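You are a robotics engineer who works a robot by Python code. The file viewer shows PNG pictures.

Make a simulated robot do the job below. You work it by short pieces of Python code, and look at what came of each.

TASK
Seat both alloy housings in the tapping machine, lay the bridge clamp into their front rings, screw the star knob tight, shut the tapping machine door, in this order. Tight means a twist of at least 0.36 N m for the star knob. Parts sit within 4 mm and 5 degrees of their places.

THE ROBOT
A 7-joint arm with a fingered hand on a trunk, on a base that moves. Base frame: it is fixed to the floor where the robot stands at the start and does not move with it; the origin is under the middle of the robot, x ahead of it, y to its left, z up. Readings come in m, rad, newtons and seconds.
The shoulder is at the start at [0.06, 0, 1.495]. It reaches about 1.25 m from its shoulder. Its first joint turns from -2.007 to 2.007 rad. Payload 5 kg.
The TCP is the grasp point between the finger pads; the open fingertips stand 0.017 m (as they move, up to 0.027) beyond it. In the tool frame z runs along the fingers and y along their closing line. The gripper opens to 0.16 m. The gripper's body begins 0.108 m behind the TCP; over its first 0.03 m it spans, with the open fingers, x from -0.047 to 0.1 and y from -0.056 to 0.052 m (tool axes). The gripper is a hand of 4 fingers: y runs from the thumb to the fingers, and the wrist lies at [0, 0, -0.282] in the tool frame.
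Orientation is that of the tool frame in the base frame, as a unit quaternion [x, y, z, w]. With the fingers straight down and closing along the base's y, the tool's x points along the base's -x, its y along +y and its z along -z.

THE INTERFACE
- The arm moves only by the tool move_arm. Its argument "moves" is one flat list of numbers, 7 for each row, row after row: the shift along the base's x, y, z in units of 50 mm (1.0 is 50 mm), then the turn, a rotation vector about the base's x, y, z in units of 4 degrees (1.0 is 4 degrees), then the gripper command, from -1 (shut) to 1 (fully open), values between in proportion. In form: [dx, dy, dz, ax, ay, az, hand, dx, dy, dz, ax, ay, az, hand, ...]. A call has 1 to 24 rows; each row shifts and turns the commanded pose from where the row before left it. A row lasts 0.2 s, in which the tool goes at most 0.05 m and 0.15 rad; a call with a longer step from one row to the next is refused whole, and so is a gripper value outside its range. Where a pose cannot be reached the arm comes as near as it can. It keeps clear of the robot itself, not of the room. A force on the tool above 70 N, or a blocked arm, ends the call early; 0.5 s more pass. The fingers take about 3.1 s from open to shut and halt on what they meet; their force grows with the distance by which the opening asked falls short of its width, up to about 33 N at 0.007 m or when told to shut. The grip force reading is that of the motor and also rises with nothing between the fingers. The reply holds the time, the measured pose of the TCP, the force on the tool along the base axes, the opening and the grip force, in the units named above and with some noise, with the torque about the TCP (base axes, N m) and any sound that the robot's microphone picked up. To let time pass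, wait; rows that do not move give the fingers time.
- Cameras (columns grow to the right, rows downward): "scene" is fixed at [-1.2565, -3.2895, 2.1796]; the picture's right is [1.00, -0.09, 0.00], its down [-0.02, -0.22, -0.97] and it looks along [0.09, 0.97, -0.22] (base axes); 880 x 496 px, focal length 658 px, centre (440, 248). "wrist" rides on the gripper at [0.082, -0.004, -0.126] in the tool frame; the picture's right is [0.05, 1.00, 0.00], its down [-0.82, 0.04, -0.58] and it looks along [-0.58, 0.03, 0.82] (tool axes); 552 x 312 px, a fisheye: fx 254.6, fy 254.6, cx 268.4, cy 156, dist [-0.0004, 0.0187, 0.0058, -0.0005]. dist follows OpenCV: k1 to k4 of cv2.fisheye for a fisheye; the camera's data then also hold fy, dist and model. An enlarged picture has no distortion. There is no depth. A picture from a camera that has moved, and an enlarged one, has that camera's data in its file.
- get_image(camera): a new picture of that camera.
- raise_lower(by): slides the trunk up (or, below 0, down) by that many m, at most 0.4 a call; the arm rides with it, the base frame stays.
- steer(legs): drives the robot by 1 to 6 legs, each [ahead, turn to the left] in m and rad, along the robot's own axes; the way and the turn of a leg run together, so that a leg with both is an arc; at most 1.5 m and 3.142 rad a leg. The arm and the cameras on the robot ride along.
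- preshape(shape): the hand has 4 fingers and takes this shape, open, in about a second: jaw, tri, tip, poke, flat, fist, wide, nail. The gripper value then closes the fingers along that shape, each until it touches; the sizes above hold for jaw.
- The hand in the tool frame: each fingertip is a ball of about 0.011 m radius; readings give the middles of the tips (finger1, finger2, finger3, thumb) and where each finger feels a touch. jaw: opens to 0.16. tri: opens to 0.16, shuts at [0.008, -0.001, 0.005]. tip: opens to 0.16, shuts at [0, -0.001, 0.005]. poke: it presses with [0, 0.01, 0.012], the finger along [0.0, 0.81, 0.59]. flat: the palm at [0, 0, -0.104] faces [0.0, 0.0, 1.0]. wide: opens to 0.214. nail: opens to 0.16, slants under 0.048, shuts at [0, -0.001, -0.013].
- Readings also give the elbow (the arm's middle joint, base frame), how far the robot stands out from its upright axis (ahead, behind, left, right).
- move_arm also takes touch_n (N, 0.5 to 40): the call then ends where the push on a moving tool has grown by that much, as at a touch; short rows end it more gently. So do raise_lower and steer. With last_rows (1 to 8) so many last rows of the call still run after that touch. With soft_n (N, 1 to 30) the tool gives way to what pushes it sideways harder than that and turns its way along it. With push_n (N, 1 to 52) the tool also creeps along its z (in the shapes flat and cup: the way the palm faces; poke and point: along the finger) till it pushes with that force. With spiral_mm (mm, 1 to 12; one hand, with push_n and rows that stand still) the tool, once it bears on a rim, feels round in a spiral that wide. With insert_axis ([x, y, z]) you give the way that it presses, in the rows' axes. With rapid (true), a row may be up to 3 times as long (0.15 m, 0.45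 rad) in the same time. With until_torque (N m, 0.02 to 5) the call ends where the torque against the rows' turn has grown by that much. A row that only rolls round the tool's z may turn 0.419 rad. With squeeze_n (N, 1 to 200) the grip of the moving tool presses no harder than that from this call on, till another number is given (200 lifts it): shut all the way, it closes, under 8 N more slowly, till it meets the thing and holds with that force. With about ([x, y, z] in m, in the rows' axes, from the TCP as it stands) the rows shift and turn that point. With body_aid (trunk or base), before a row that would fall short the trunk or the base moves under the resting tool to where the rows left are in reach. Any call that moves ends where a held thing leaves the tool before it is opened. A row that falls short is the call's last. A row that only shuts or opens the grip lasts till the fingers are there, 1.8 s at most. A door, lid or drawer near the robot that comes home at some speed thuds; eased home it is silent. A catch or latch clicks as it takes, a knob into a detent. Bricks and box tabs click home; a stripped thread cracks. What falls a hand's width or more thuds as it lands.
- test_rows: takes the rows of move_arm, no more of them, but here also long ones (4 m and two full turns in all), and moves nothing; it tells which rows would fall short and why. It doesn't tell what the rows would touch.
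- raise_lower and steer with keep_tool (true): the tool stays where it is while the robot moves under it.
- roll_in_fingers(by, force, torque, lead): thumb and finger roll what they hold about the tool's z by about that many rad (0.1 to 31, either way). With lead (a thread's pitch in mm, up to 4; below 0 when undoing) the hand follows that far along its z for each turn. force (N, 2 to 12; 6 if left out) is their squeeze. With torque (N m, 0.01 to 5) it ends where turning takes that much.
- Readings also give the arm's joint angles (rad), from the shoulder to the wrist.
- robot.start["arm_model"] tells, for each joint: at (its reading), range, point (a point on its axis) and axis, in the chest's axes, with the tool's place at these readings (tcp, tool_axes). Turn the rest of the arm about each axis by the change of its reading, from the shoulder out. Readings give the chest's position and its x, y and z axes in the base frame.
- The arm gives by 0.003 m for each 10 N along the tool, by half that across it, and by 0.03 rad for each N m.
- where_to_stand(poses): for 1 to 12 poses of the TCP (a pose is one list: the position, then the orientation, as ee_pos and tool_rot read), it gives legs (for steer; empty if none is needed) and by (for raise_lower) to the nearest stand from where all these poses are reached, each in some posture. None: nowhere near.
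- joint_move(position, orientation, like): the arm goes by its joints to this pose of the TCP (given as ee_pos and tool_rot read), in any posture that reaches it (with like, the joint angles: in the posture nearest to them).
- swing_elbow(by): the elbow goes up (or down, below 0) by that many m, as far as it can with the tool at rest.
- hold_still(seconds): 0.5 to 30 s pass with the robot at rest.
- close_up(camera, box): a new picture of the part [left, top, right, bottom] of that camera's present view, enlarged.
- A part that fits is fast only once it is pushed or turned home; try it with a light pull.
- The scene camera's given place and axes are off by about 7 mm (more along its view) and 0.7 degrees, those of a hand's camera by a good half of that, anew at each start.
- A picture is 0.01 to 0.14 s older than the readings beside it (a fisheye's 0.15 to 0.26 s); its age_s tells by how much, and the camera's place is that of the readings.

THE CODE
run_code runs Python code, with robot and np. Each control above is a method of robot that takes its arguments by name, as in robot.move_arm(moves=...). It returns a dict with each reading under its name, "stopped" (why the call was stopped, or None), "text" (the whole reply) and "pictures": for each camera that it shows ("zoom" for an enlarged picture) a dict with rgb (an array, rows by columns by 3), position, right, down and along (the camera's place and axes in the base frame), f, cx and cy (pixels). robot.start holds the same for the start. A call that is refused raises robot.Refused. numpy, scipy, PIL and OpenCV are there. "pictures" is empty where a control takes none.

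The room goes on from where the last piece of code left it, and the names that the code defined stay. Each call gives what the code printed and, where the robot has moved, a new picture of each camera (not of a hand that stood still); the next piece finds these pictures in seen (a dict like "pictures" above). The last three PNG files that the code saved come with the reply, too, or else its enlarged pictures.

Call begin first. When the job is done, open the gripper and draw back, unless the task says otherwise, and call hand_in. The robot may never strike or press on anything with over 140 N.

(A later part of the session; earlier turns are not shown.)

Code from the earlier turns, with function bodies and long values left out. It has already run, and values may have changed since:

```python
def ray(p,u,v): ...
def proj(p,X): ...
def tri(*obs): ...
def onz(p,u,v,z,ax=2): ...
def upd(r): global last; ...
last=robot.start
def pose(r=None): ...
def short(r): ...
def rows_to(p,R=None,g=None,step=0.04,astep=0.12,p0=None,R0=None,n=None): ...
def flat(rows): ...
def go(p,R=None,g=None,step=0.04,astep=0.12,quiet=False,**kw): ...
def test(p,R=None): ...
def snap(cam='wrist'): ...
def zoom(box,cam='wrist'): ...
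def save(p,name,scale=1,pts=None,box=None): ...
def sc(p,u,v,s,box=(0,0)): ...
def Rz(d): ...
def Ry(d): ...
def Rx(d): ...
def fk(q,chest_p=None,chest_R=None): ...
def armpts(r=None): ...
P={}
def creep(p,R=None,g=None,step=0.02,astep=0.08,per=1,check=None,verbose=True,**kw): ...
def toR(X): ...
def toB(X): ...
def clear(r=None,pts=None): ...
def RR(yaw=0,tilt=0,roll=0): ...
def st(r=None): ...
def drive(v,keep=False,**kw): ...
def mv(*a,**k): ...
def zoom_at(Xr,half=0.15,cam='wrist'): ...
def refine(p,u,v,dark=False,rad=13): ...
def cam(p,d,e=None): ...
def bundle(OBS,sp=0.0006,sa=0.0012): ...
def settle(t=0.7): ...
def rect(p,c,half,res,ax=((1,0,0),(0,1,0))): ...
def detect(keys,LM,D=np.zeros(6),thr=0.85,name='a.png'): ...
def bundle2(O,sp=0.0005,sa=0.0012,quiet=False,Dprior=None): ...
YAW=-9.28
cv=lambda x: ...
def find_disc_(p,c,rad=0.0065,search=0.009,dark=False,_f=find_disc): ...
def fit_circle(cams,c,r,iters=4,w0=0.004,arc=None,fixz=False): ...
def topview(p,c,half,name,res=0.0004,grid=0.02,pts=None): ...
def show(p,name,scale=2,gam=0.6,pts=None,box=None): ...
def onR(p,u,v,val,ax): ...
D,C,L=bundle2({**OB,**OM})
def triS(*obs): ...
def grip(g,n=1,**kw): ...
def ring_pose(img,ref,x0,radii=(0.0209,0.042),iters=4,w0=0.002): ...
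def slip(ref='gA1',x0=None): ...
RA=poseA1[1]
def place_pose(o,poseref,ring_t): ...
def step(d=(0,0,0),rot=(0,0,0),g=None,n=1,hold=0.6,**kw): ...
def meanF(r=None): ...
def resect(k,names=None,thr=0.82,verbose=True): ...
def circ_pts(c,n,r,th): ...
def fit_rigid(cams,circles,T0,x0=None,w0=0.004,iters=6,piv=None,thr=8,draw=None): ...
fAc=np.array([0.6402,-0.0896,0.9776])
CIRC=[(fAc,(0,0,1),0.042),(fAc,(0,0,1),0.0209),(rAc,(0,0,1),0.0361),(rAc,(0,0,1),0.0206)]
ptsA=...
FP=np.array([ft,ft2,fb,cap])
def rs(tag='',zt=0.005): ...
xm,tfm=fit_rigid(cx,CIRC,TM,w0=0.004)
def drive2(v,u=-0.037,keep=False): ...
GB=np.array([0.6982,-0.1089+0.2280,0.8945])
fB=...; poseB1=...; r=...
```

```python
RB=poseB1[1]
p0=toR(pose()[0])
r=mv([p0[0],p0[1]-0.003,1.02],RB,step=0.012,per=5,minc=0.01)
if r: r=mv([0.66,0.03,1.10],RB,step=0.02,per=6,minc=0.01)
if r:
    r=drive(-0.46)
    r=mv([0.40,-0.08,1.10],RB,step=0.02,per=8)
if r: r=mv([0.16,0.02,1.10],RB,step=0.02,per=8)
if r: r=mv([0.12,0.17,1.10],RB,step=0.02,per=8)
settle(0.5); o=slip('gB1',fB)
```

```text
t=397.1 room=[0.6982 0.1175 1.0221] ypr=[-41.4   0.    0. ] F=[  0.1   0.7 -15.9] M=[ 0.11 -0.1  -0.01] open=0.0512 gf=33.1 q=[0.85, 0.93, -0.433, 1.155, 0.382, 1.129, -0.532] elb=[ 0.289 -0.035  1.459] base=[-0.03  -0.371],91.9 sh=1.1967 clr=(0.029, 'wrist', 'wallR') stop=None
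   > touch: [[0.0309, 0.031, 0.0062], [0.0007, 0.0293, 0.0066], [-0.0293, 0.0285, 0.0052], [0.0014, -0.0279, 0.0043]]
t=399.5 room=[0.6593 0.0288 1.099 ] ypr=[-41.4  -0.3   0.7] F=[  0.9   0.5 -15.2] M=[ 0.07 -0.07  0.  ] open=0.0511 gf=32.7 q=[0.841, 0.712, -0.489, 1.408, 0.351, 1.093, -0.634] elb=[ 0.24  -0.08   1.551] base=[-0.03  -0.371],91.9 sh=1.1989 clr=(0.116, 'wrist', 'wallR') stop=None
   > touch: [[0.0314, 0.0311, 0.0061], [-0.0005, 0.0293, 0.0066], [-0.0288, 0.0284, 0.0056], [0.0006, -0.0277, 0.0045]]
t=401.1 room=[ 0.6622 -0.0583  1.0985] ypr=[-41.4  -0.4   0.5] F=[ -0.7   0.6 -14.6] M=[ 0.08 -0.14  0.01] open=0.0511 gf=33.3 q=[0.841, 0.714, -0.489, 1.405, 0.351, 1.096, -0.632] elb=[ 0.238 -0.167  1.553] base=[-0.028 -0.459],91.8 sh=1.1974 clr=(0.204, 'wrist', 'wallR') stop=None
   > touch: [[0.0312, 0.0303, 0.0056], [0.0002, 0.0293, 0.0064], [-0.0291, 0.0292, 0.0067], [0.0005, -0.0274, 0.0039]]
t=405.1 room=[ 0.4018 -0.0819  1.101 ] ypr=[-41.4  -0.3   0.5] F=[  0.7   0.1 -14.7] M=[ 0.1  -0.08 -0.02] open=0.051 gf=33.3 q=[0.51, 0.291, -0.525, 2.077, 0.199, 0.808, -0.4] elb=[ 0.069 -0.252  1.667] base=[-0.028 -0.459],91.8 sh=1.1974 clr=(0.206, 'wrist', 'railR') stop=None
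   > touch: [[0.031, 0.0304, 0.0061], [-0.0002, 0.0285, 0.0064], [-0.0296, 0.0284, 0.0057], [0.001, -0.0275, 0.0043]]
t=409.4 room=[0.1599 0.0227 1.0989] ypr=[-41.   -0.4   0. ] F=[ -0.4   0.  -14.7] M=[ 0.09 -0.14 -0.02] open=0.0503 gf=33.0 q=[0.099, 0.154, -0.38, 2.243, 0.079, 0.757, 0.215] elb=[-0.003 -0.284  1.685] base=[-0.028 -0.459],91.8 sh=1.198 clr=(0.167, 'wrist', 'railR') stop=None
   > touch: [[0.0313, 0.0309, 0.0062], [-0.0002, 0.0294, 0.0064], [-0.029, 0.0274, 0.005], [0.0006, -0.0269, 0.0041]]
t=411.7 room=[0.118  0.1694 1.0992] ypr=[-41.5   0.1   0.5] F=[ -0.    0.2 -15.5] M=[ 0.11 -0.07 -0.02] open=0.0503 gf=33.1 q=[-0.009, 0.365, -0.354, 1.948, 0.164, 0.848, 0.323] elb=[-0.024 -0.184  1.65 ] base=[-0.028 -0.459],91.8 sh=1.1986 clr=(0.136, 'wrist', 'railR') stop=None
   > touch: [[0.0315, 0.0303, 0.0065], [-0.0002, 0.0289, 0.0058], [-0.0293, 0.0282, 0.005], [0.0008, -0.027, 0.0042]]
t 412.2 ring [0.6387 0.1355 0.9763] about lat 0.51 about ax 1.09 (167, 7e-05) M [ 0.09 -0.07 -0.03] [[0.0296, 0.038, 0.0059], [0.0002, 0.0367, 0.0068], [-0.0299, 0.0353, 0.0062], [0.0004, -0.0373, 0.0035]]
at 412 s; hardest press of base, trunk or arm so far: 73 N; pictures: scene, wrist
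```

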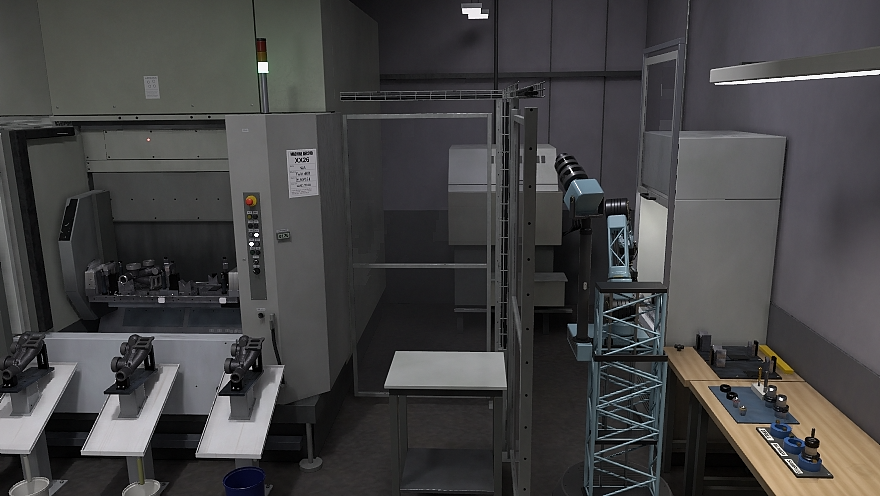

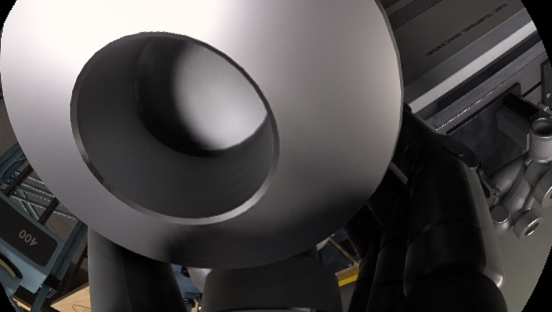

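```python
r=upd(robot.raise_lower(by=-0.2,keep_tool=True)); st(r)
if not r['stopped']:
    r=drive2(0.24)
    r=mv([0.30,0.72,1.09],RB,step=0.02,per=6)
if r:
    r=drive(0.33); settle(0.5); o=slip('gB1',fB)
    ringN=fAc+np.array([-0.0853,0.9034,0.0602])
    pN,RN=place_pose(o,poseB1,ringN+[0.001,0,0]); print(pN)
    r=mv([0.42,0.812,1.085],RN,step=0.02,per=4)
settle(0.5)
```

```text
t=415.7 room=[0.1179 0.1691 1.0995] ypr=[-41.5   0.2   0.1] F=[ -0.3   0.1 -14.5] M=[ 0.08 -0.09  0.01] open=0.0503 gf=33.2 q=[-0.049, 0.195, -0.391, 1.7, 0.079, 1.258, 0.396] elb=[-0.024 -0.259  1.479] base=[-0.028 -0.459],91.8 sh=0.999 clr=(0.135, 'wrist', 'railR') stop=None
   > touch: [[0.0316, 0.0312, 0.0064], [0.0003, 0.0284, 0.0055], [-0.0291, 0.028, 0.0058], [0.0011, -0.027, 0.004]]
t=419.7 room=[0.1214 0.8658 1.0987] ypr=[-42.8  -0.1  -0.1] F=[  0.4   0.9 -16.2] M=[ 0.05 -0.12  0.01] open=0.0502 gf=32.9 q=[-0.047, 0.197, -0.391, 1.7, 0.079, 1.26, 0.396] elb=[-0.026  0.439  1.479] base=[-0.038  0.243],90.8 sh=0.9994 clr=(0.158, 'wrist', 'wallL') stop=None
   > touch: [[0.0308, 0.0308, 0.0065], [0.0005, 0.0287, 0.006], [-0.0296, 0.0283, 0.0058], [0.0011, -0.0265, 0.0042]]
t=423.1 room=[0.2998 0.7193 1.0921] ypr=[-41.   -0.    0.5] F=[ -0.1   0.3 -14.6] M=[ 0.03 -0.16  0.03] open=0.0502 gf=32.7 q=[0.194, 0.103, -0.534, 1.836, 0.056, 1.21, -0.017] elb=[0.001 0.385 1.493] base=[-0.034  0.239],91.2 sh=0.9989 clr=(0.112, 'fore', 'door') stop=None
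   > touch: [[0.0317, 0.0313, 0.0059], [0.0, 0.0291, 0.0059], [-0.0284, 0.0274, 0.0059], [0.001, -0.0273, 0.0041]]
t=424.3 room=[0.2984 0.8095 1.0919] ypr=[-41.1  -0.1   0.6] F=[  0.4  -0.8 -15.1] M=[ 0.14 -0.11  0.02] open=0.0502 gf=32.9 q=[0.192, 0.103, -0.534, 1.836, 0.052, 1.21, -0.014] elb=[-0.002  0.472  1.493] base=[-0.038  0.332],90.8 sh=0.9982 clr=(0.107, 'wrist', 'wallL') stop=None
   > touch: [[0.0309, 0.0318, 0.0066], [0.0007, 0.0289, 0.006], [-0.0289, 0.0281, 0.0054], [0.0003, -0.0277, 0.0038]]
t 424.8 ring [0.6375 0.1362 0.9748] about lat -0.31 about ax 1.14 (158, 6e-05) M [ 0.1  -0.13 -0.04] [[0.0296, 0.0381, 0.0064], [0.0002, 0.0367, 0.0068], [-0.0299, 0.0353, 0.0062], [0.0004, -0.0373, 0.0035]]
[0.6147 0.7964 0.9555]
t=427.1 room=[0.4187 0.8113 1.0854] ypr=[-41.    0.3  -0.8] F=[ -0.2  -0.3 -14.3] M=[ 0.1  -0.17  0.04] open=0.0502 gf=33.0 q=[0.384, 0.307, -0.579, 1.618, 0.176, 1.283, -0.265] elb=[0.053 0.556 1.467] base=[-0.038  0.332],90.8 sh=0.9989 clr=(0.087, 'fore', 'door') stop=None
   > touch: [[0.0315, 0.031, 0.005], [-0.0007, 0.0286, 0.0058], [-0.0281, 0.0273, 0.005], [0.0009, -0.0278, 0.0038]]
at 428 s; hardest press of base, trunk or arm so far: 73 N; pictures: scene, wrist
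```

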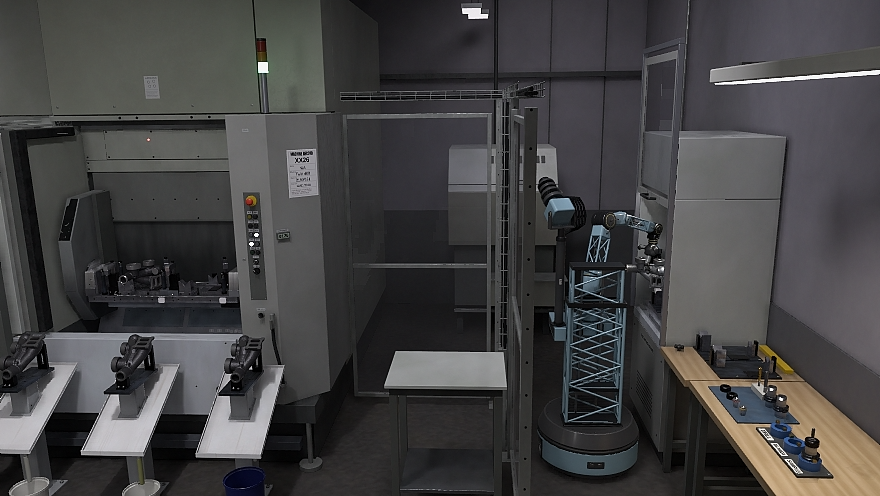

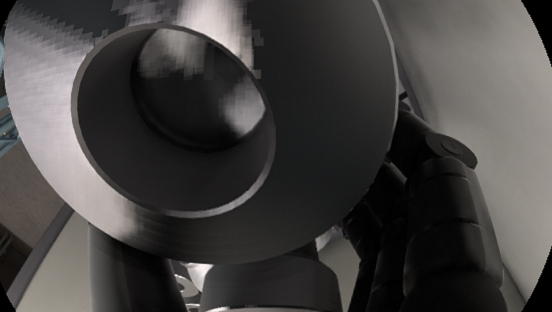

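```python
r=mv([0.58,0.81,1.075],RN,step=0.012,per=5,touch_n=6,minc=0.02)
if r: r=mv([pN[0]-0.0008,pN[1]-0.001,1.05],RN,step=0.01,per=5,touch_n=6,minc=0.02)
if r: r=mv(pN+[-0.0008,-0.001,0.04],RN,step=0.01,per=5,touch_n=5,minc=0.02)
settle(); o=slip('gB1',fB)
RINGT=ringN; RIH=ringN-pN
rp=rs('above')
```

```text
t=437.0 room=[0.581  0.81   1.0745] ypr=[-41.5   0.1  -1.2] F=[ -0.    0.2 -14.9] M=[ 0.11 -0.1   0.  ] open=0.0502 gf=33.1 q=[0.469, 0.689, -0.934, 1.237, 0.532, 1.482, -0.602] elb=[0.142 0.682 1.368] base=[-0.038  0.332],90.8 sh=1.0007 clr=(0.032, 'wrist', 'head') stop=None
   > touch: [[0.0317, 0.0307, 0.0061], [-0.0001, 0.0287, 0.0058], [-0.0292, 0.0272, 0.0063], [0.0013, -0.027, 0.0042]]
CLEARANCE (0.015, 'wrist', 'head')
t=439.3 room=[0.6133 0.7958 1.0515] ypr=[-41.5   0.2  -1.2] F=[  0.1   0.4 -14.3] M=[ 0.08 -0.12  0.02] open=0.0502 gf=32.8 q=[0.48, 0.799, -1.07, 1.206, 0.672, 1.515, -0.707] elb=[0.163 0.706 1.333] base=[-0.038  0.332],90.8 sh=0.9999 clr=(0.015, 'wrist', 'head') stop=None
   > touch: [[0.031, 0.0308, 0.0054], [-0.0006, 0.0294, 0.0061], [-0.0284, 0.0276, 0.006], [0.0007, -0.0284, 0.0035]]
t 440.0 ring [0.6372 0.1355 0.9746] about lat -0.04 about ax 1.57 (181, 6e-05) M [ 0.12 -0.1   0.02] [[0.0296, 0.0381, 0.0064], [0.0002, 0.0367, 0.0068], [-0.0299, 0.0353, 0.0062], [0.0004, -0.0373, 0.0035]]
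above tcp [0.6139 0.7947 1.0524] F [ -0.1  -0.  -15. ] M [ 0.12 -0.1   0.02] ring mm [ 0.1  1.  96.5] tilt [0.35 0.09] 176
at 440 s; hardest press of base, trunk or arm so far: 73 N; pictures: scene, wrist
```

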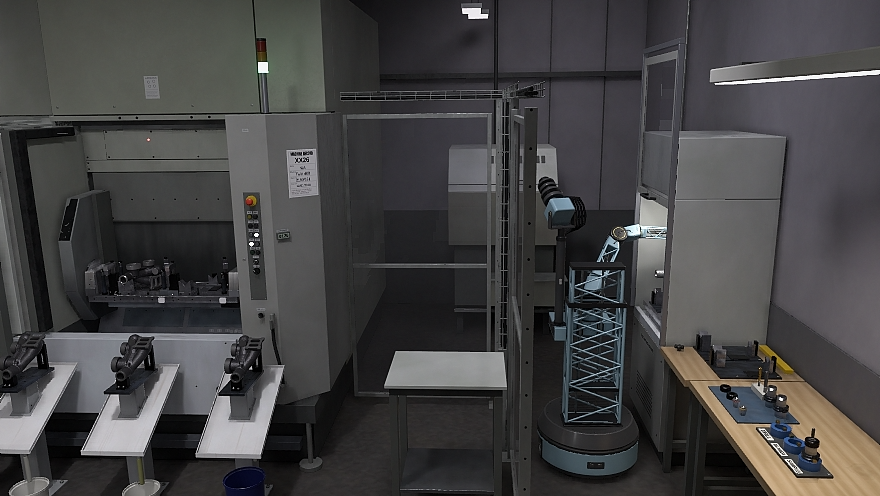

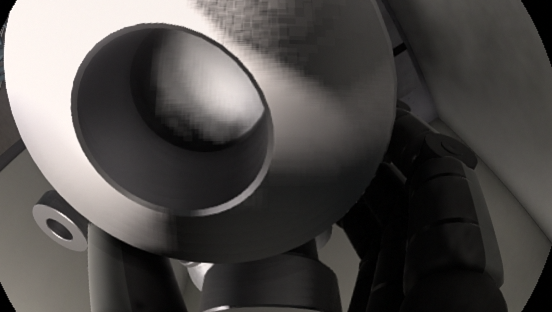

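```python
pN,RN=place_pose(o,poseB1,ringN+[0.0002,-0.0011,0]); RN=Rz(0.2)*RN; print(pN)
r=mv(pN+[0,0,0.04],RN,step=0.01,per=5,touch_n=5,minc=0.005); settle(); rp=rs('40')
r=step((0,0,-0.012),n=3,touch_n=4); rp=rs()
r=step((0,0,-0.01),n=3,touch_n=4); rp=rs()
r=step((0,0,-0.005),n=3,touch_n=4); rp=rs()
r=step((0,0,-0.004),n=3,touch_n=4); rp=rs()
```

```text
[0.6141 0.7953 0.9557]
t=443.2 room=[0.6137 0.7963 0.9939] ypr=[-41.    0.2  -1. ] F=[  1.    0.5 -13.2] M=[ 0.12 -0.1   0.01] open=0.0502 gf=33.0 q=[0.463, 0.831, -1.052, 1.293, 0.7, 1.417, -0.745] elb=[0.162 0.719 1.32 ] base=[-0.038  0.332],90.8 sh=0.9996 clr=(0.028, 'wrist', 'spindle') stop=None
   > touch: [[0.0313, 0.0303, 0.0053], [0.0003, 0.0295, 0.0061], [-0.0291, 0.0266, 0.0063], [0.0006, -0.0276, 0.0033]]
40 tcp [0.6138 0.796  0.994 ] F [ -0.1  -0.4 -15. ] M [ 0.11 -0.1  -0.01] ring mm [ 0.5 -1.5 40.3] tilt [3.55 2.63] 111
 tcp [0.6138 0.7953 0.9835] F [ -0.3   0.  -14.5] M [ 0.1  -0.08  0.01] ring mm [ 1.1 -1.4 28.6] tilt [1.05 0.07] 181
 tcp [0.6119 0.7966 0.973 ] F [  0.1   0.1 -14.8] M [ 0.1  -0.06 -0.01] ring mm [-0.9 -0.1 18.9] tilt [1.12 0.23] 178
 tcp [0.6141 0.7966 0.9679] F [  0.2   0.1 -14.4] M [ 0.07 -0.13  0.  ] ring mm [ 1.  -0.3 14.2] tilt [1.07 0.08] 179
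 tcp [0.6122 0.7959 0.9635] F [ -0.2   0.1 -14.8] M [ 0.08 -0.11  0.01] ring mm [-0.2  0.2  8.9] tilt [1.12 0.13] 176
at 450 s; hardest press of base, trunk or arm so far: 73 N; pictures: scene, wrist
```

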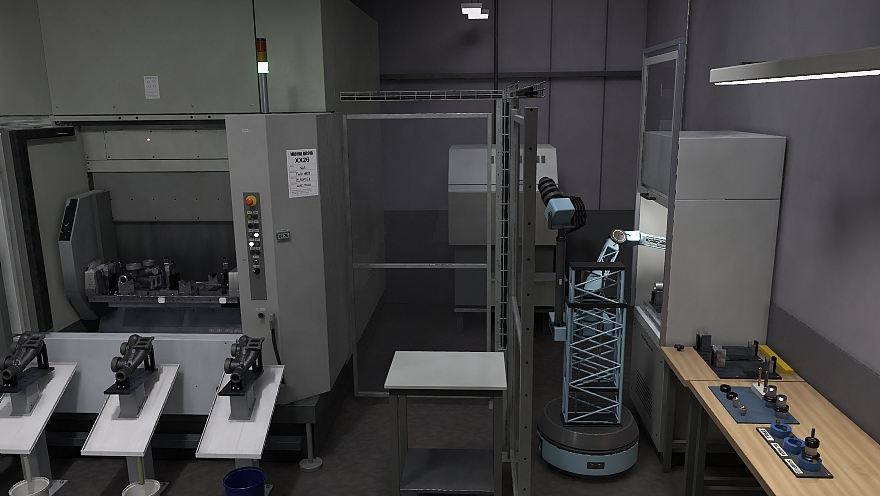

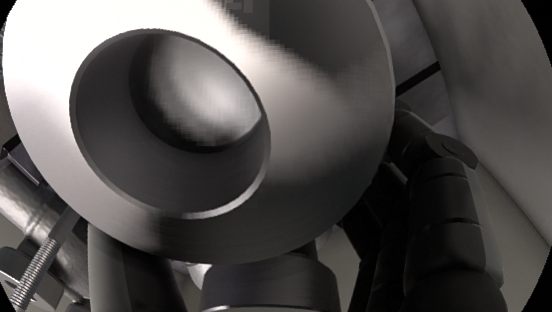

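```python
r=step((0.0003,-0.001,-0.003),(-1.0,-0.1,0),n=2); rp=rs('level')
for i in range(5):
    r=step((0.001,0,0)); rp=rs('u+')
    if meanF()[0]<-1.0: break
```

```text
level tcp [0.6123 0.7939 0.9611] F [  0.2   0.2 -14.6] M [ 0.09 -0.11  0.02] ring mm [-0.2  0.3  6.4] tilt [ 0.05 -0.19] 175
u+ tcp [0.6149 0.7958 0.961 ] F [ -2.2   0.2 -14.4] M [ 0.09 -0.1  -0.11] ring mm [0.4 0.7 6.4] tilt [-0.1   0.17] 171
at 453 s; hardest press of base, trunk or arm so far: 73 N; pictures: scene, wrist
```

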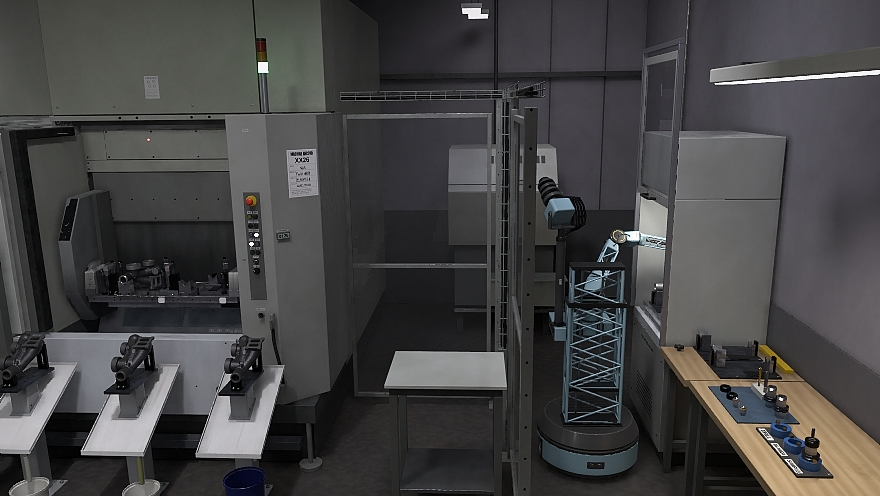

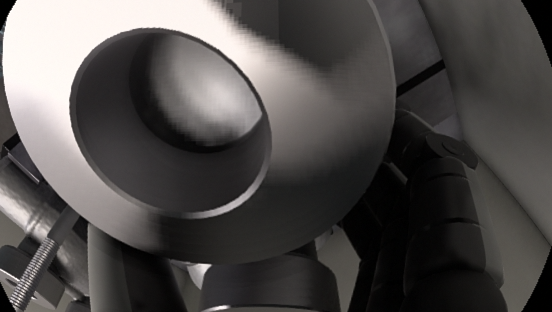

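```python
r=step((-0.0015,-0.0003,0)); rp=rs('back')
for i in range(11):
    r=step((0,0,-0.0015)); rp=rs('down')
    if meanF()[2]>-2: break
```

```text
back tcp [0.6136 0.7942 0.96  ] F [ -0.1   0.5 -14.5] M [ 0.07 -0.13  0.02] ring mm [-0.9 -0.8  4.9] tilt [ 0.04 -0.1 ] 178
down tcp [0.6125 0.7948 0.9593] F [ -0.2   0.1 -14.6] M [ 0.09 -0.09  0.  ] ring mm [-1.5 -0.7  4. ] tilt [ 0.1  -0.05] 173
down tcp [0.6142 0.7947 0.9575] F [  0.2   0.2 -14.8] M [ 0.12 -0.12 -0.02] ring mm [ 0.2 -0.1  2.8] tilt [ 0.04 -0.2 ] 173
down tcp [0.612  0.7952 0.9569] F [  0.1  -0.1 -14.8] M [ 0.13 -0.11  0.01] ring mm [0.  0.2 0.7] tilt [ 0.05 -0.21] 174
down tcp [0.6132 0.7951 0.9553] F [  0.5   0.1 -14.2] M [ 0.1  -0.13 -0.09] ring mm [ 0.4 -0.4 -0.4] tilt [0.02 0.01] 173
down tcp [0.613  0.7952 0.9549] F [  0.5  -1.  -12. ] M [ 0.05 -0.1  -0.09] ring mm [ 0.2 -0.1 -0.7] tilt [-0.02 -0.16] 178
down tcp [0.6126 0.7948 0.9546] F [ 1.4 -1.4 -8.6] M [ 0.05 -0.07 -0.14] ring mm [-0.1 -0.1 -0.6] tilt [0.11 0.16] 181
down tcp [0.6126 0.7949 0.9545] F [ 0.3 -3.5 -6.2] M [ 0.03 -0.06 -0.23] ring mm [-0.1 -0.1 -0.7] tilt [0.01 0.07] 172
down tcp [0.6126 0.7948 0.9543] F [ 2.3 -1.3 -1.2] M [ 0.05 -0.03 -0.21] ring mm [-0.8  0.7 -0.3] tilt [0.03 0.01] 171
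at 463 s; hardest press of base, trunk or arm so far: 73 N; pictures: scene, wrist
```

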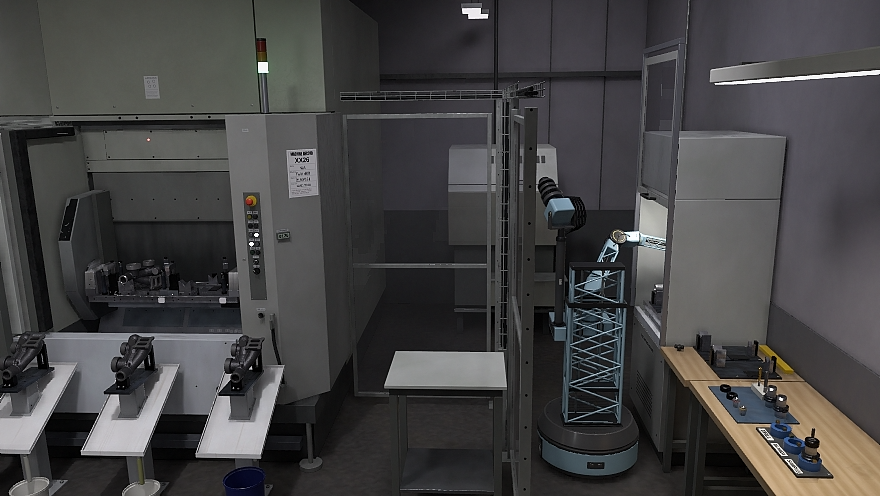

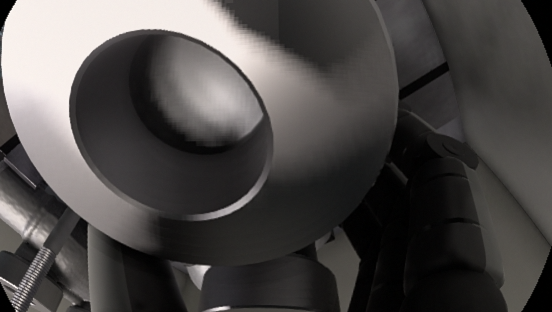

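```python
r=step((0.0003,-0.0003,-0.0004),(0,0,-0.4)); rp=rs()
r=grip(-1,2,squeeze_n=4); r=grip(0.0,2); r=grip(0.3,2,squeeze_n=200); settle(); rp=rs('open')
p0=toR(pose()[0])
r=mv([p0[0],p0[1],1.05],None,step=0.01,per=6,touch_n=5,minc=0.005)
if r: r=mv([p0[0]-0.004,p0[1]-0.002,1.075],None,step=0.01,per=6,touch_n=5,minc=0.0)
if r: r=mv([0.56,0.77,1.11],RR(-42),step=0.01,per=6,touch_n=5,minc=0.0)
if r: r=mv([0.55,0.78,1.16],RR(-42),g=1.0)
if r:
    settle(); P['y1']=zoom_at([0.61,0.78,0.95],0.16)
    r=mv([0.47,0.79,1.16],RR(-5))
if r:
    settle(); P['y2']=zoom_at([0.59,0.79,0.93],0.17)
    TN=np.array([-0.0853,0.9034,0.0602])
    cy=[resect(k,'MN') for k in ['y1','y2']]
    xn,tfn=fit_rigid(cy,CIRC,TN,w0=0.004)
    show(cy[1],'b.png',pts=np.vstack([ptsA,FP])+TN,gam=0.8)
```

```text
tcp [0.6126 0.7948 0.9543] F [ 0.2 -1.   0. ] M [ 0.   -0.02 -0.2 ] ring mm [-0.8  0.7 -0.3] tilt [-0.07 -0.08] 178
t=464.5 room=[0.6127 0.7948 0.9546] ypr=[-41.   -0.7  -1.6] F=[0.3 1.  1.2] M=[-0.05  0.02 -0.16] open=0.0519 gf=5.3 q=[0.452, 0.867, -1.045, 1.333, 0.714, 1.361, -0.757] elb=[0.164 0.732 1.307] base=[-0.038  0.332],90.8 sh=0.9999 clr=(0.029, 'wrist', 'spindle') stop=None
   > mean force: [-0.22, -0.51, 0.75]
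   > touch: [[0.0311, 0.0315, 0.0065], [0.0004, 0.0289, 0.0069], [-0.0297, 0.0267, 0.0061], [0.0032, -0.0278, 0.0044]]
[[0.0298, 0.0392, 0.0058], [0.0002, 0.0367, 0.0068], [-0.03, 0.0355, 0.0057], [0.0002, -0.038, 0.0042]]
t=467.8 room=[0.6144 0.7954 0.9561] ypr=[-41.3  -0.8  -1.7] F=[-0.5 -1.4  0.4] M=[-0.02  0.02  0.01] open=0.0798 gf=0.1 q=[0.456, 0.866, -1.044, 1.328, 0.709, 1.365, -0.749] elb=[0.164 0.732 1.306] base=[-0.038  0.332],90.8 sh=0.9999 clr=(0.027, 'wrist', 'spindle') stop=None
   > mean force: [0.31, -0.09, -0.09]
[[0.0295, 0.051, 0.0062], [0.0004, 0.0501, 0.0062], [-0.0298, 0.0514, 0.0071], [0.0, -0.0523, 0.0045]]
t=468.9 room=[0.6143 0.7954 0.9563] ypr=[-41.3  -0.8  -1.7] F=[ 0.   0.  -1.3] M=[-0.01  0.03 -0.02] open=0.1028 gf=0.0 q=[0.456, 0.866, -1.044, 1.328, 0.709, 1.365, -0.75] elb=[0.164 0.732 1.306] base=[-0.038  0.332],90.8 sh=0.9999 clr=(0.027, 'wrist', 'spindle') stop=None
   > mean force: [0.05, 0.06, 0.0]
[[0.0295, 0.0616, 0.006], [-0.0002, 0.0622, 0.0059], [-0.03, 0.062, 0.0069], [0.0, -0.0645, 0.0046]]
open tcp [0.6143 0.7954 0.9563] F [0.  0.2 0.1] M [ 0.   -0.01 -0.02] ring mm [-0.2  0.2 -1. ] tilt [-0.09  0.02] 185
t=474.3 room=[0.6127 0.795  1.0422] ypr=[-41.3  -0.7  -1.6] F=[-0.4 -0.5  1.2] M=[-0.01 -0.02 -0.02] open=0.1029 gf=0.0 q=[0.473, 0.808, -1.07, 1.215, 0.66, 1.499, -0.709] elb=[0.163 0.711 1.33 ] base=[-0.038  0.332],90.8 sh=1.0005 clr=(0.018, 'wrist', 'head') stop=None
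t=476.1 room=[0.6099 0.7921 1.0751] ypr=[-41.3  -0.7  -1.6] F=[ 0.1 -0.3 -0.2] M=[0.02 0.01 0.01] open=0.1029 gf=0.0 q=[0.476, 0.791, -1.087, 1.168, 0.653, 1.555, -0.696] elb=[0.157 0.704 1.335] base=[-0.038  0.332],90.8 sh=0.9999 clr=(0.007, 'wrist', 'head') stop=None
t=479.9 room=[0.5595 0.7706 1.1095] ypr=[-41.8  -0.4  -0.2] F=[ 0.3 -1.2 -0.8] M=[ 0.01 -0.01  0.01] open=0.1029 gf=0.0 q=[0.351, 0.667, -1.148, 1.326, 0.593, 1.515, -0.7] elb=[0.107 0.68  1.378] base=[-0.038  0.332],90.8 sh=0.9997 clr=(0.063, 'wrist', 'head') stop=None
t=480.8 room=[0.5493 0.7785 1.1605] ypr=[-42.4   0.2  -0.1] F=[ 0.6  0.2 -0.1] M=[ 0.02  0.03 -0.01] open=0.1366 gf=0.1 q=[0.354, 0.644, -1.162, 1.237, 0.586, 1.611, -0.654] elb=[0.103 0.673 1.391] base=[-0.038  0.332],90.8 sh=0.9997 clr=(0.068, 'wrist', 'head') stop=None
t=484.4 room=[0.4726 0.7904 1.1599] ypr=[-5.2  0.1  0.5] F=[-0.4  0.3 -0.4] M=[ 0.    0.   -0.02] open=0.1591 gf=0.0 q=[0.183, 0.459, -1.079, 1.428, 0.408, 1.489, -1.15] elb=[0.041 0.622 1.439] base=[-0.038  0.332],90.8 sh=0.9999 clr=(0.058, 'fore', 'door') stop=None
y1 ['M3', 'M4', 'N3'] corr [ 0.0012 -0.0008 -0.0008 -0.0009 -0.0027 -0.0002] cost 4.0
y2 ['M3', 'N1'] corr [ 0.0005 -0.      0.0002 -0.0004 -0.0015 -0.0001] cost 0.5
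shift mm [ 1.  -0.1 -0.5] rot deg [-0.03 -0.29  0.06] n 572 med 0.00017
at 485 s; hardest press of base, trunk or arm so far: 73 N; pictures: scene, wrist, b.png
```

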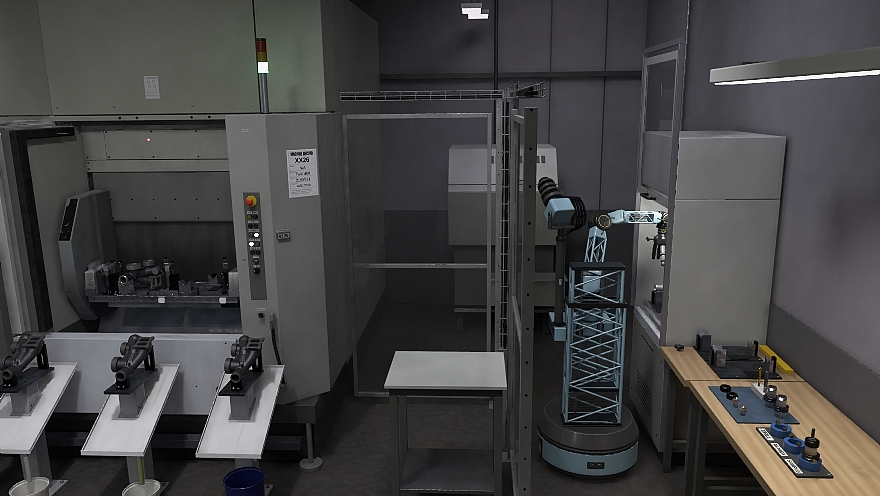

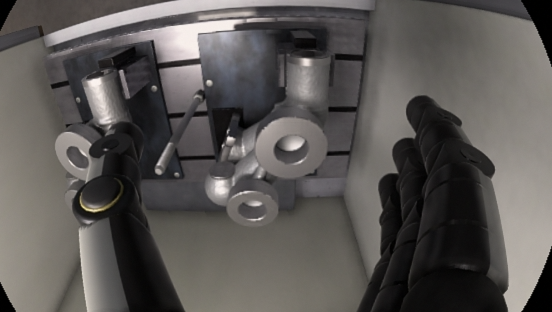

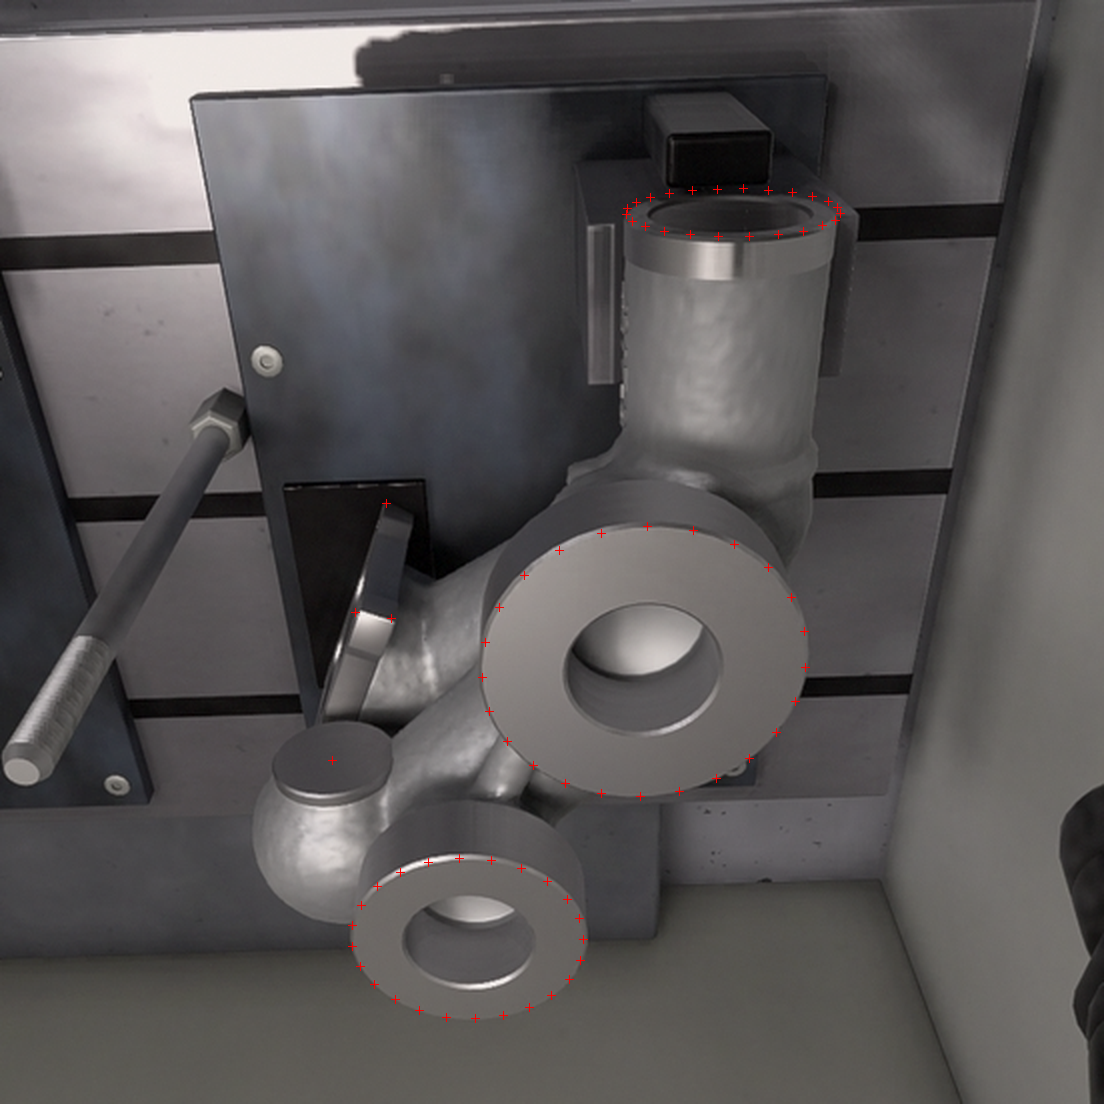

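```python
P['y2s']=zoom_at([0.555,0.664,1.06],0.03)
cs1=resect('s1b','MN'); e=None
def same_as(c,k):
    q=dict(P[k]); q.update({a:c[a] for a in ['position','right','down','along']}); return q
print(triS((sc(same_as(cs1,'s1'),599,778,2),0),(sc(cy[1],22,771,2),0),(sc(C['w8b'],779,847,2),0)))
STUD=triS((sc(same_as(cs1,'s1'),599,778,2),0),(sc(cy[1],22,771,2),0),(sc(C['w8b'],779,847,2),0))[0]
c=same_as(cs1,'s1'); print('dia',np.linalg.norm(onR(*sc(c,547,745,2),STUD[2]-0.004,2)-onR(*sc(c,650,752,2),STUD[2]-0.004,2)),np.linalg.norm(onR(*sc(c,565,778,2),STUD[2],2)-onR(*sc(c,634,778,2),STUD[2],2)))
print('thread start',onR(*sc(c,592,481,2),STUD[0]-0.006,0),'chamfer',onR(*sc(c,598,715,2),STUD[0]-0.006,0))
print('ring mid',(tfm(fAc)+tfn(fAc))/2,tfm(fAc),tfn(fAc))
r=mv([0.36,0.76,1.14],RR(-20))
r=upd(robot.swing_elbow(by=0.04)); st(r)
r=drive(0.15)
r=mv([0.13,0.77,1.12],RR(-20))
if r:
    r=upd(robot.raise_lower(by=0.2,keep_tool=True)); st(r)
    r=upd(robot.swing_elbow(by=0.04)); st(r)
    r=drive2(-0.43)
```

```text
s1b ['M3', 'M4', 'N1', 'N3'] corr [-0.0004 -0.0004  0.0007 -0.0002 -0.0002  0.0003] cost 2.2
(array([0.5556, 0.6637, 1.0707]), [0.0002, 0.0004, 0.0004])
dia 0.012102354155789093 0.0079770832713632
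thread start [0.5496 0.6634 1.0195] chamfer [0.5496 0.6631 1.0667]
ring mid [0.5554 0.6638 1.0372] [0.5554 0.5138 1.0373] [0.5554 0.8137 1.037 ]
t=487.3 room=[0.3591 0.7584 1.1402] ypr=[-19.4  -0.1  -0.1] F=[0.4 0.4 0.4] M=[ 0.   -0.01 -0.02] open=0.1591 gf=0.1 q=[-0.234, 0.202, -1.229, 1.737, 0.194, 1.34, -0.681] elb=[-0.028  0.513  1.486] base=[-0.038  0.332],90.8 sh=0.9996 clr=(0.069, 'fore', 'door') stop=None
t=488.5 room=[0.3585 0.7574 1.1397] ypr=[-19.4  -0.   -0.1] F=[-0.4 -1.6  0.2] M=[ 0.03  0.06 -0.01] open=0.1591 gf=0.1 q=[-0.028, 0.138, -0.958, 1.737, 0.113, 1.328, -0.6] elb=[-0.008  0.488  1.491] base=[-0.038  0.332],90.8 sh=1.0 clr=(0.066, 'fore', 'door') stop=None
   > out of reach, approached as far as the arm can: row 1
t=490.2 room=[0.3621 0.5805 1.1401] ypr=[-19.6  -0.   -0.1] F=[-0.3  0.4  0.2] M=[0.02 0.   0.01] open=0.1591 gf=0.1 q=[-0.03, 0.138, -0.96, 1.737, 0.115, 1.328, -0.6] elb=[-0.007  0.308  1.49 ] base=[-0.036  0.15 ],90.4 sh=0.9997 clr=(0.066, 'fore', 'door') stop=None
t=494.4 room=[0.1314 0.7711 1.1204] ypr=[-20.2  -0.   -0.1] F=[ 0.4 -1.  -0.8] M=[ 0.07  0.05 -0.02] open=0.1591 gf=0.0 q=[-0.344, 0.222, -0.764, 1.674, 0.155, 1.312, -0.087] elb=[-0.058  0.356  1.478] base=[-0.036  0.15 ],90.4 sh=0.9999 clr=(0.167, 'wrist', 'door') stop=None
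t=497.9 room=[0.1294 0.7703 1.1198] ypr=[-20.2   0.1  -0.1] F=[-0.6 -0.1  0.8] M=[ 0.01  0.03 -0.02] open=0.1591 gf=0.1 q=[-0.272, 0.394, -0.703, 1.936, 0.316, 0.925, -0.225] elb=[-0.072  0.434  1.647] base=[-0.036  0.15 ],90.4 sh=1.1984 clr=(0.166, 'fore', 'door') stop=None
t=499.0 room=[0.13   0.7696 1.1198] ypr=[-20.2   0.1  -0. ] F=[0.1 0.  0.5] M=[-0.02  0.02  0.  ] open=0.1591 gf=0.1 q=[-0.147, 0.361, -0.543, 1.937, 0.234, 0.906, -0.152] elb=[-0.051  0.428  1.653] base=[-0.036  0.15 ],90.4 sh=1.2001 clr=(0.162, 'fore', 'door') stop=None
   > out of reach, approached as far as the arm can: row 1
t=502.5 room=[0.1341 0.1958 1.1213] ypr=[-19.8   0.1  -0.1] F=[-1.2 -0.2 -0.1] M=[ 0.01  0.03 -0.02] open=0.1591 gf=0.0 q=[-0.147, 0.361, -0.543, 1.937, 0.236, 0.906, -0.152] elb=[-0.043 -0.149  1.651] base=[-0.028 -0.421],91.0 sh=1.1999 clr=(0.115, 'wrist', 'railR') stop=None
at 502 s; hardest press of base, trunk or arm so far: 73 N; pictures: scene, wrist, 693_zoom.png
```

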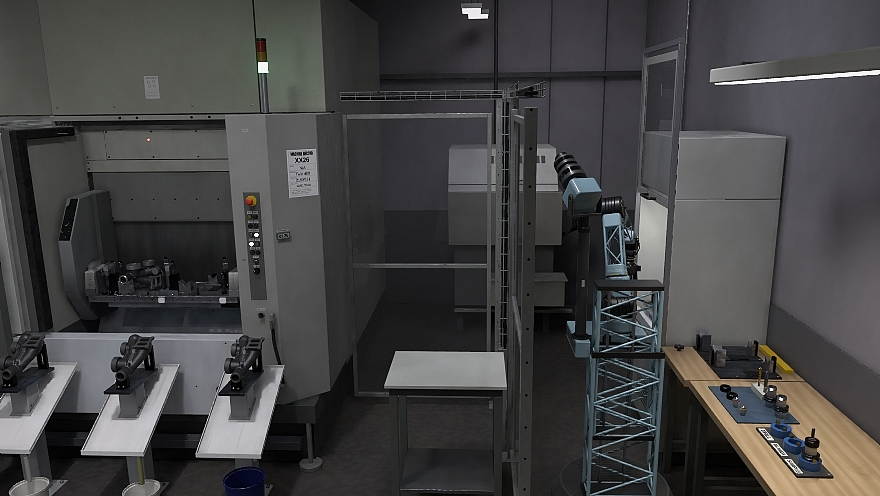

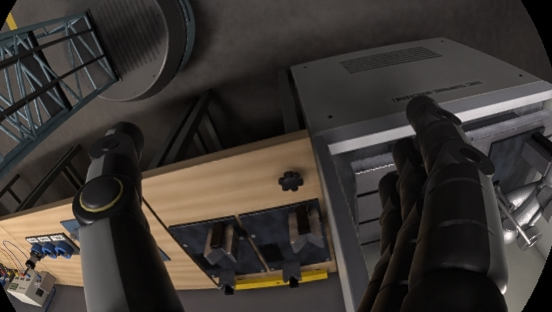

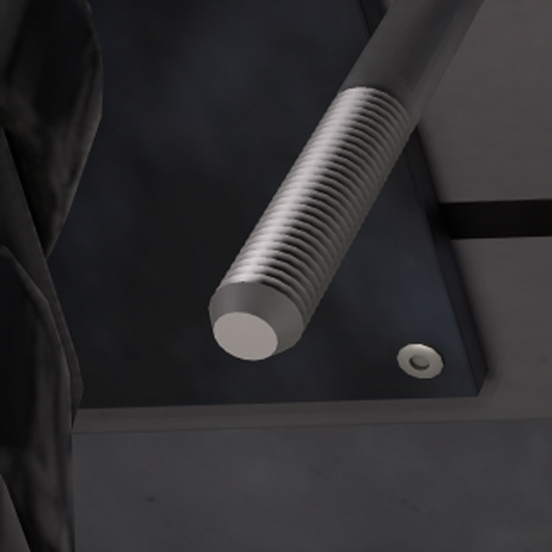

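```python
r=mv([0.20,0.06,1.12],RR(-20))
if r: r=mv([0.38,-0.03,1.12],RR(0))
if r: r=mv([0.60,-0.02,1.05],RR(0))
if r:
    r=drive(-0.30,keep=True)
    settle(); P['c1']=zoom_at([0.88,0.0,0.81],0.2)
    r=mv([0.80,-0.02,1.02],RR(0))
if r:
    settle(); P['c2']=zoom_at([0.88,0.0,0.81],0.16); P['c2b']=zoom_at([0.88,-0.13,0.81],0.1);P['c2c']=zoom_at([0.88,0.14,0.81],0.1)
show(P['c1'],'a.png',gam=0.7); show(P['c2'],'b.png',gam=0.7)
Zs=zoom([755,335,815,385],'scene'); show(Zs,'c.png',1,gam=0.7)
```

```text
t=504.7 room=[0.2004 0.0626 1.1188] ypr=[-19.8   0.2  -0.1] F=[ 0.2  0.4 -0.2] M=[-0.05 -0.03  0.  ] open=0.1591 gf=0.0 q=[-0.044, 0.182, -0.613, 2.18, 0.147, 0.817, -0.302] elb=[-0.011 -0.236  1.685] base=[-0.028 -0.421],91.0 sh=1.2006 clr=(0.111, 'wrist', 'railR') stop=None
t=507.5 room=[ 0.3792 -0.0322  1.1194] ypr=[-0.1 -0.1  0.2] F=[-0.9 -0.5  0.4] M=[-0.01 -0.04  0.  ] open=0.1591 gf=0.1 q=[0.356, 0.265, -0.632, 2.082, 0.213, 0.85, -1.094] elb=[ 0.048 -0.214  1.672] base=[-0.028 -0.421],91.0 sh=1.2006 clr=(0.158, 'wrist', 'railR') stop=None
t=510.6 room=[ 0.6021 -0.0191  1.0503] ypr=[-0.1 -0.  -0.1] F=[-0.9 -0.7 -0.8] M=[ 0.   -0.03 -0.01] open=0.1591 gf=0.1 q=[0.705, 0.693, -0.562, 1.604, 0.422, 0.97, -1.389] elb=[ 0.208 -0.108  1.559] base=[-0.028 -0.421],91.0 sh=1.1996 clr=(0.163, 'wrist', 'wallR') stop=None
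t=513.7 room=[ 0.6003 -0.0196  1.0503] ypr=[ 0.1 -0.1 -0.1] F=[-0.4 -0.3  0.8] M=[-0.01 -0.01  0.02] open=0.1591 gf=0.2 q=[0.824, 0.616, -0.581, 1.749, 0.414, 0.899, -1.566] elb=[ 0.215 -0.037  1.588] base=[-0.03  -0.299],91.2 sh=1.2 clr=(0.141, 'elbow', 'railR') stop=None
t=518.0 room=[ 0.7999 -0.0208  1.02  ] ypr=[ 0.1 -0.2  0. ] F=[ 0.3 -0.5 -0.3] M=[-0.01  0.01 -0.02] open=0.1591 gf=0.1 q=[1.08, 0.986, -0.513, 1.087, 0.457, 1.171, -1.553] elb=[ 0.36  -0.048  1.445] base=[-0.03  -0.299],91.2 sh=1.2005 clr=(0.095, 'wrist', 'wall') stop=None
at 519 s; hardest press of base, trunk or arm so far: 73 N; pictures: scene, wrist, a.png, b.png, c.png
```

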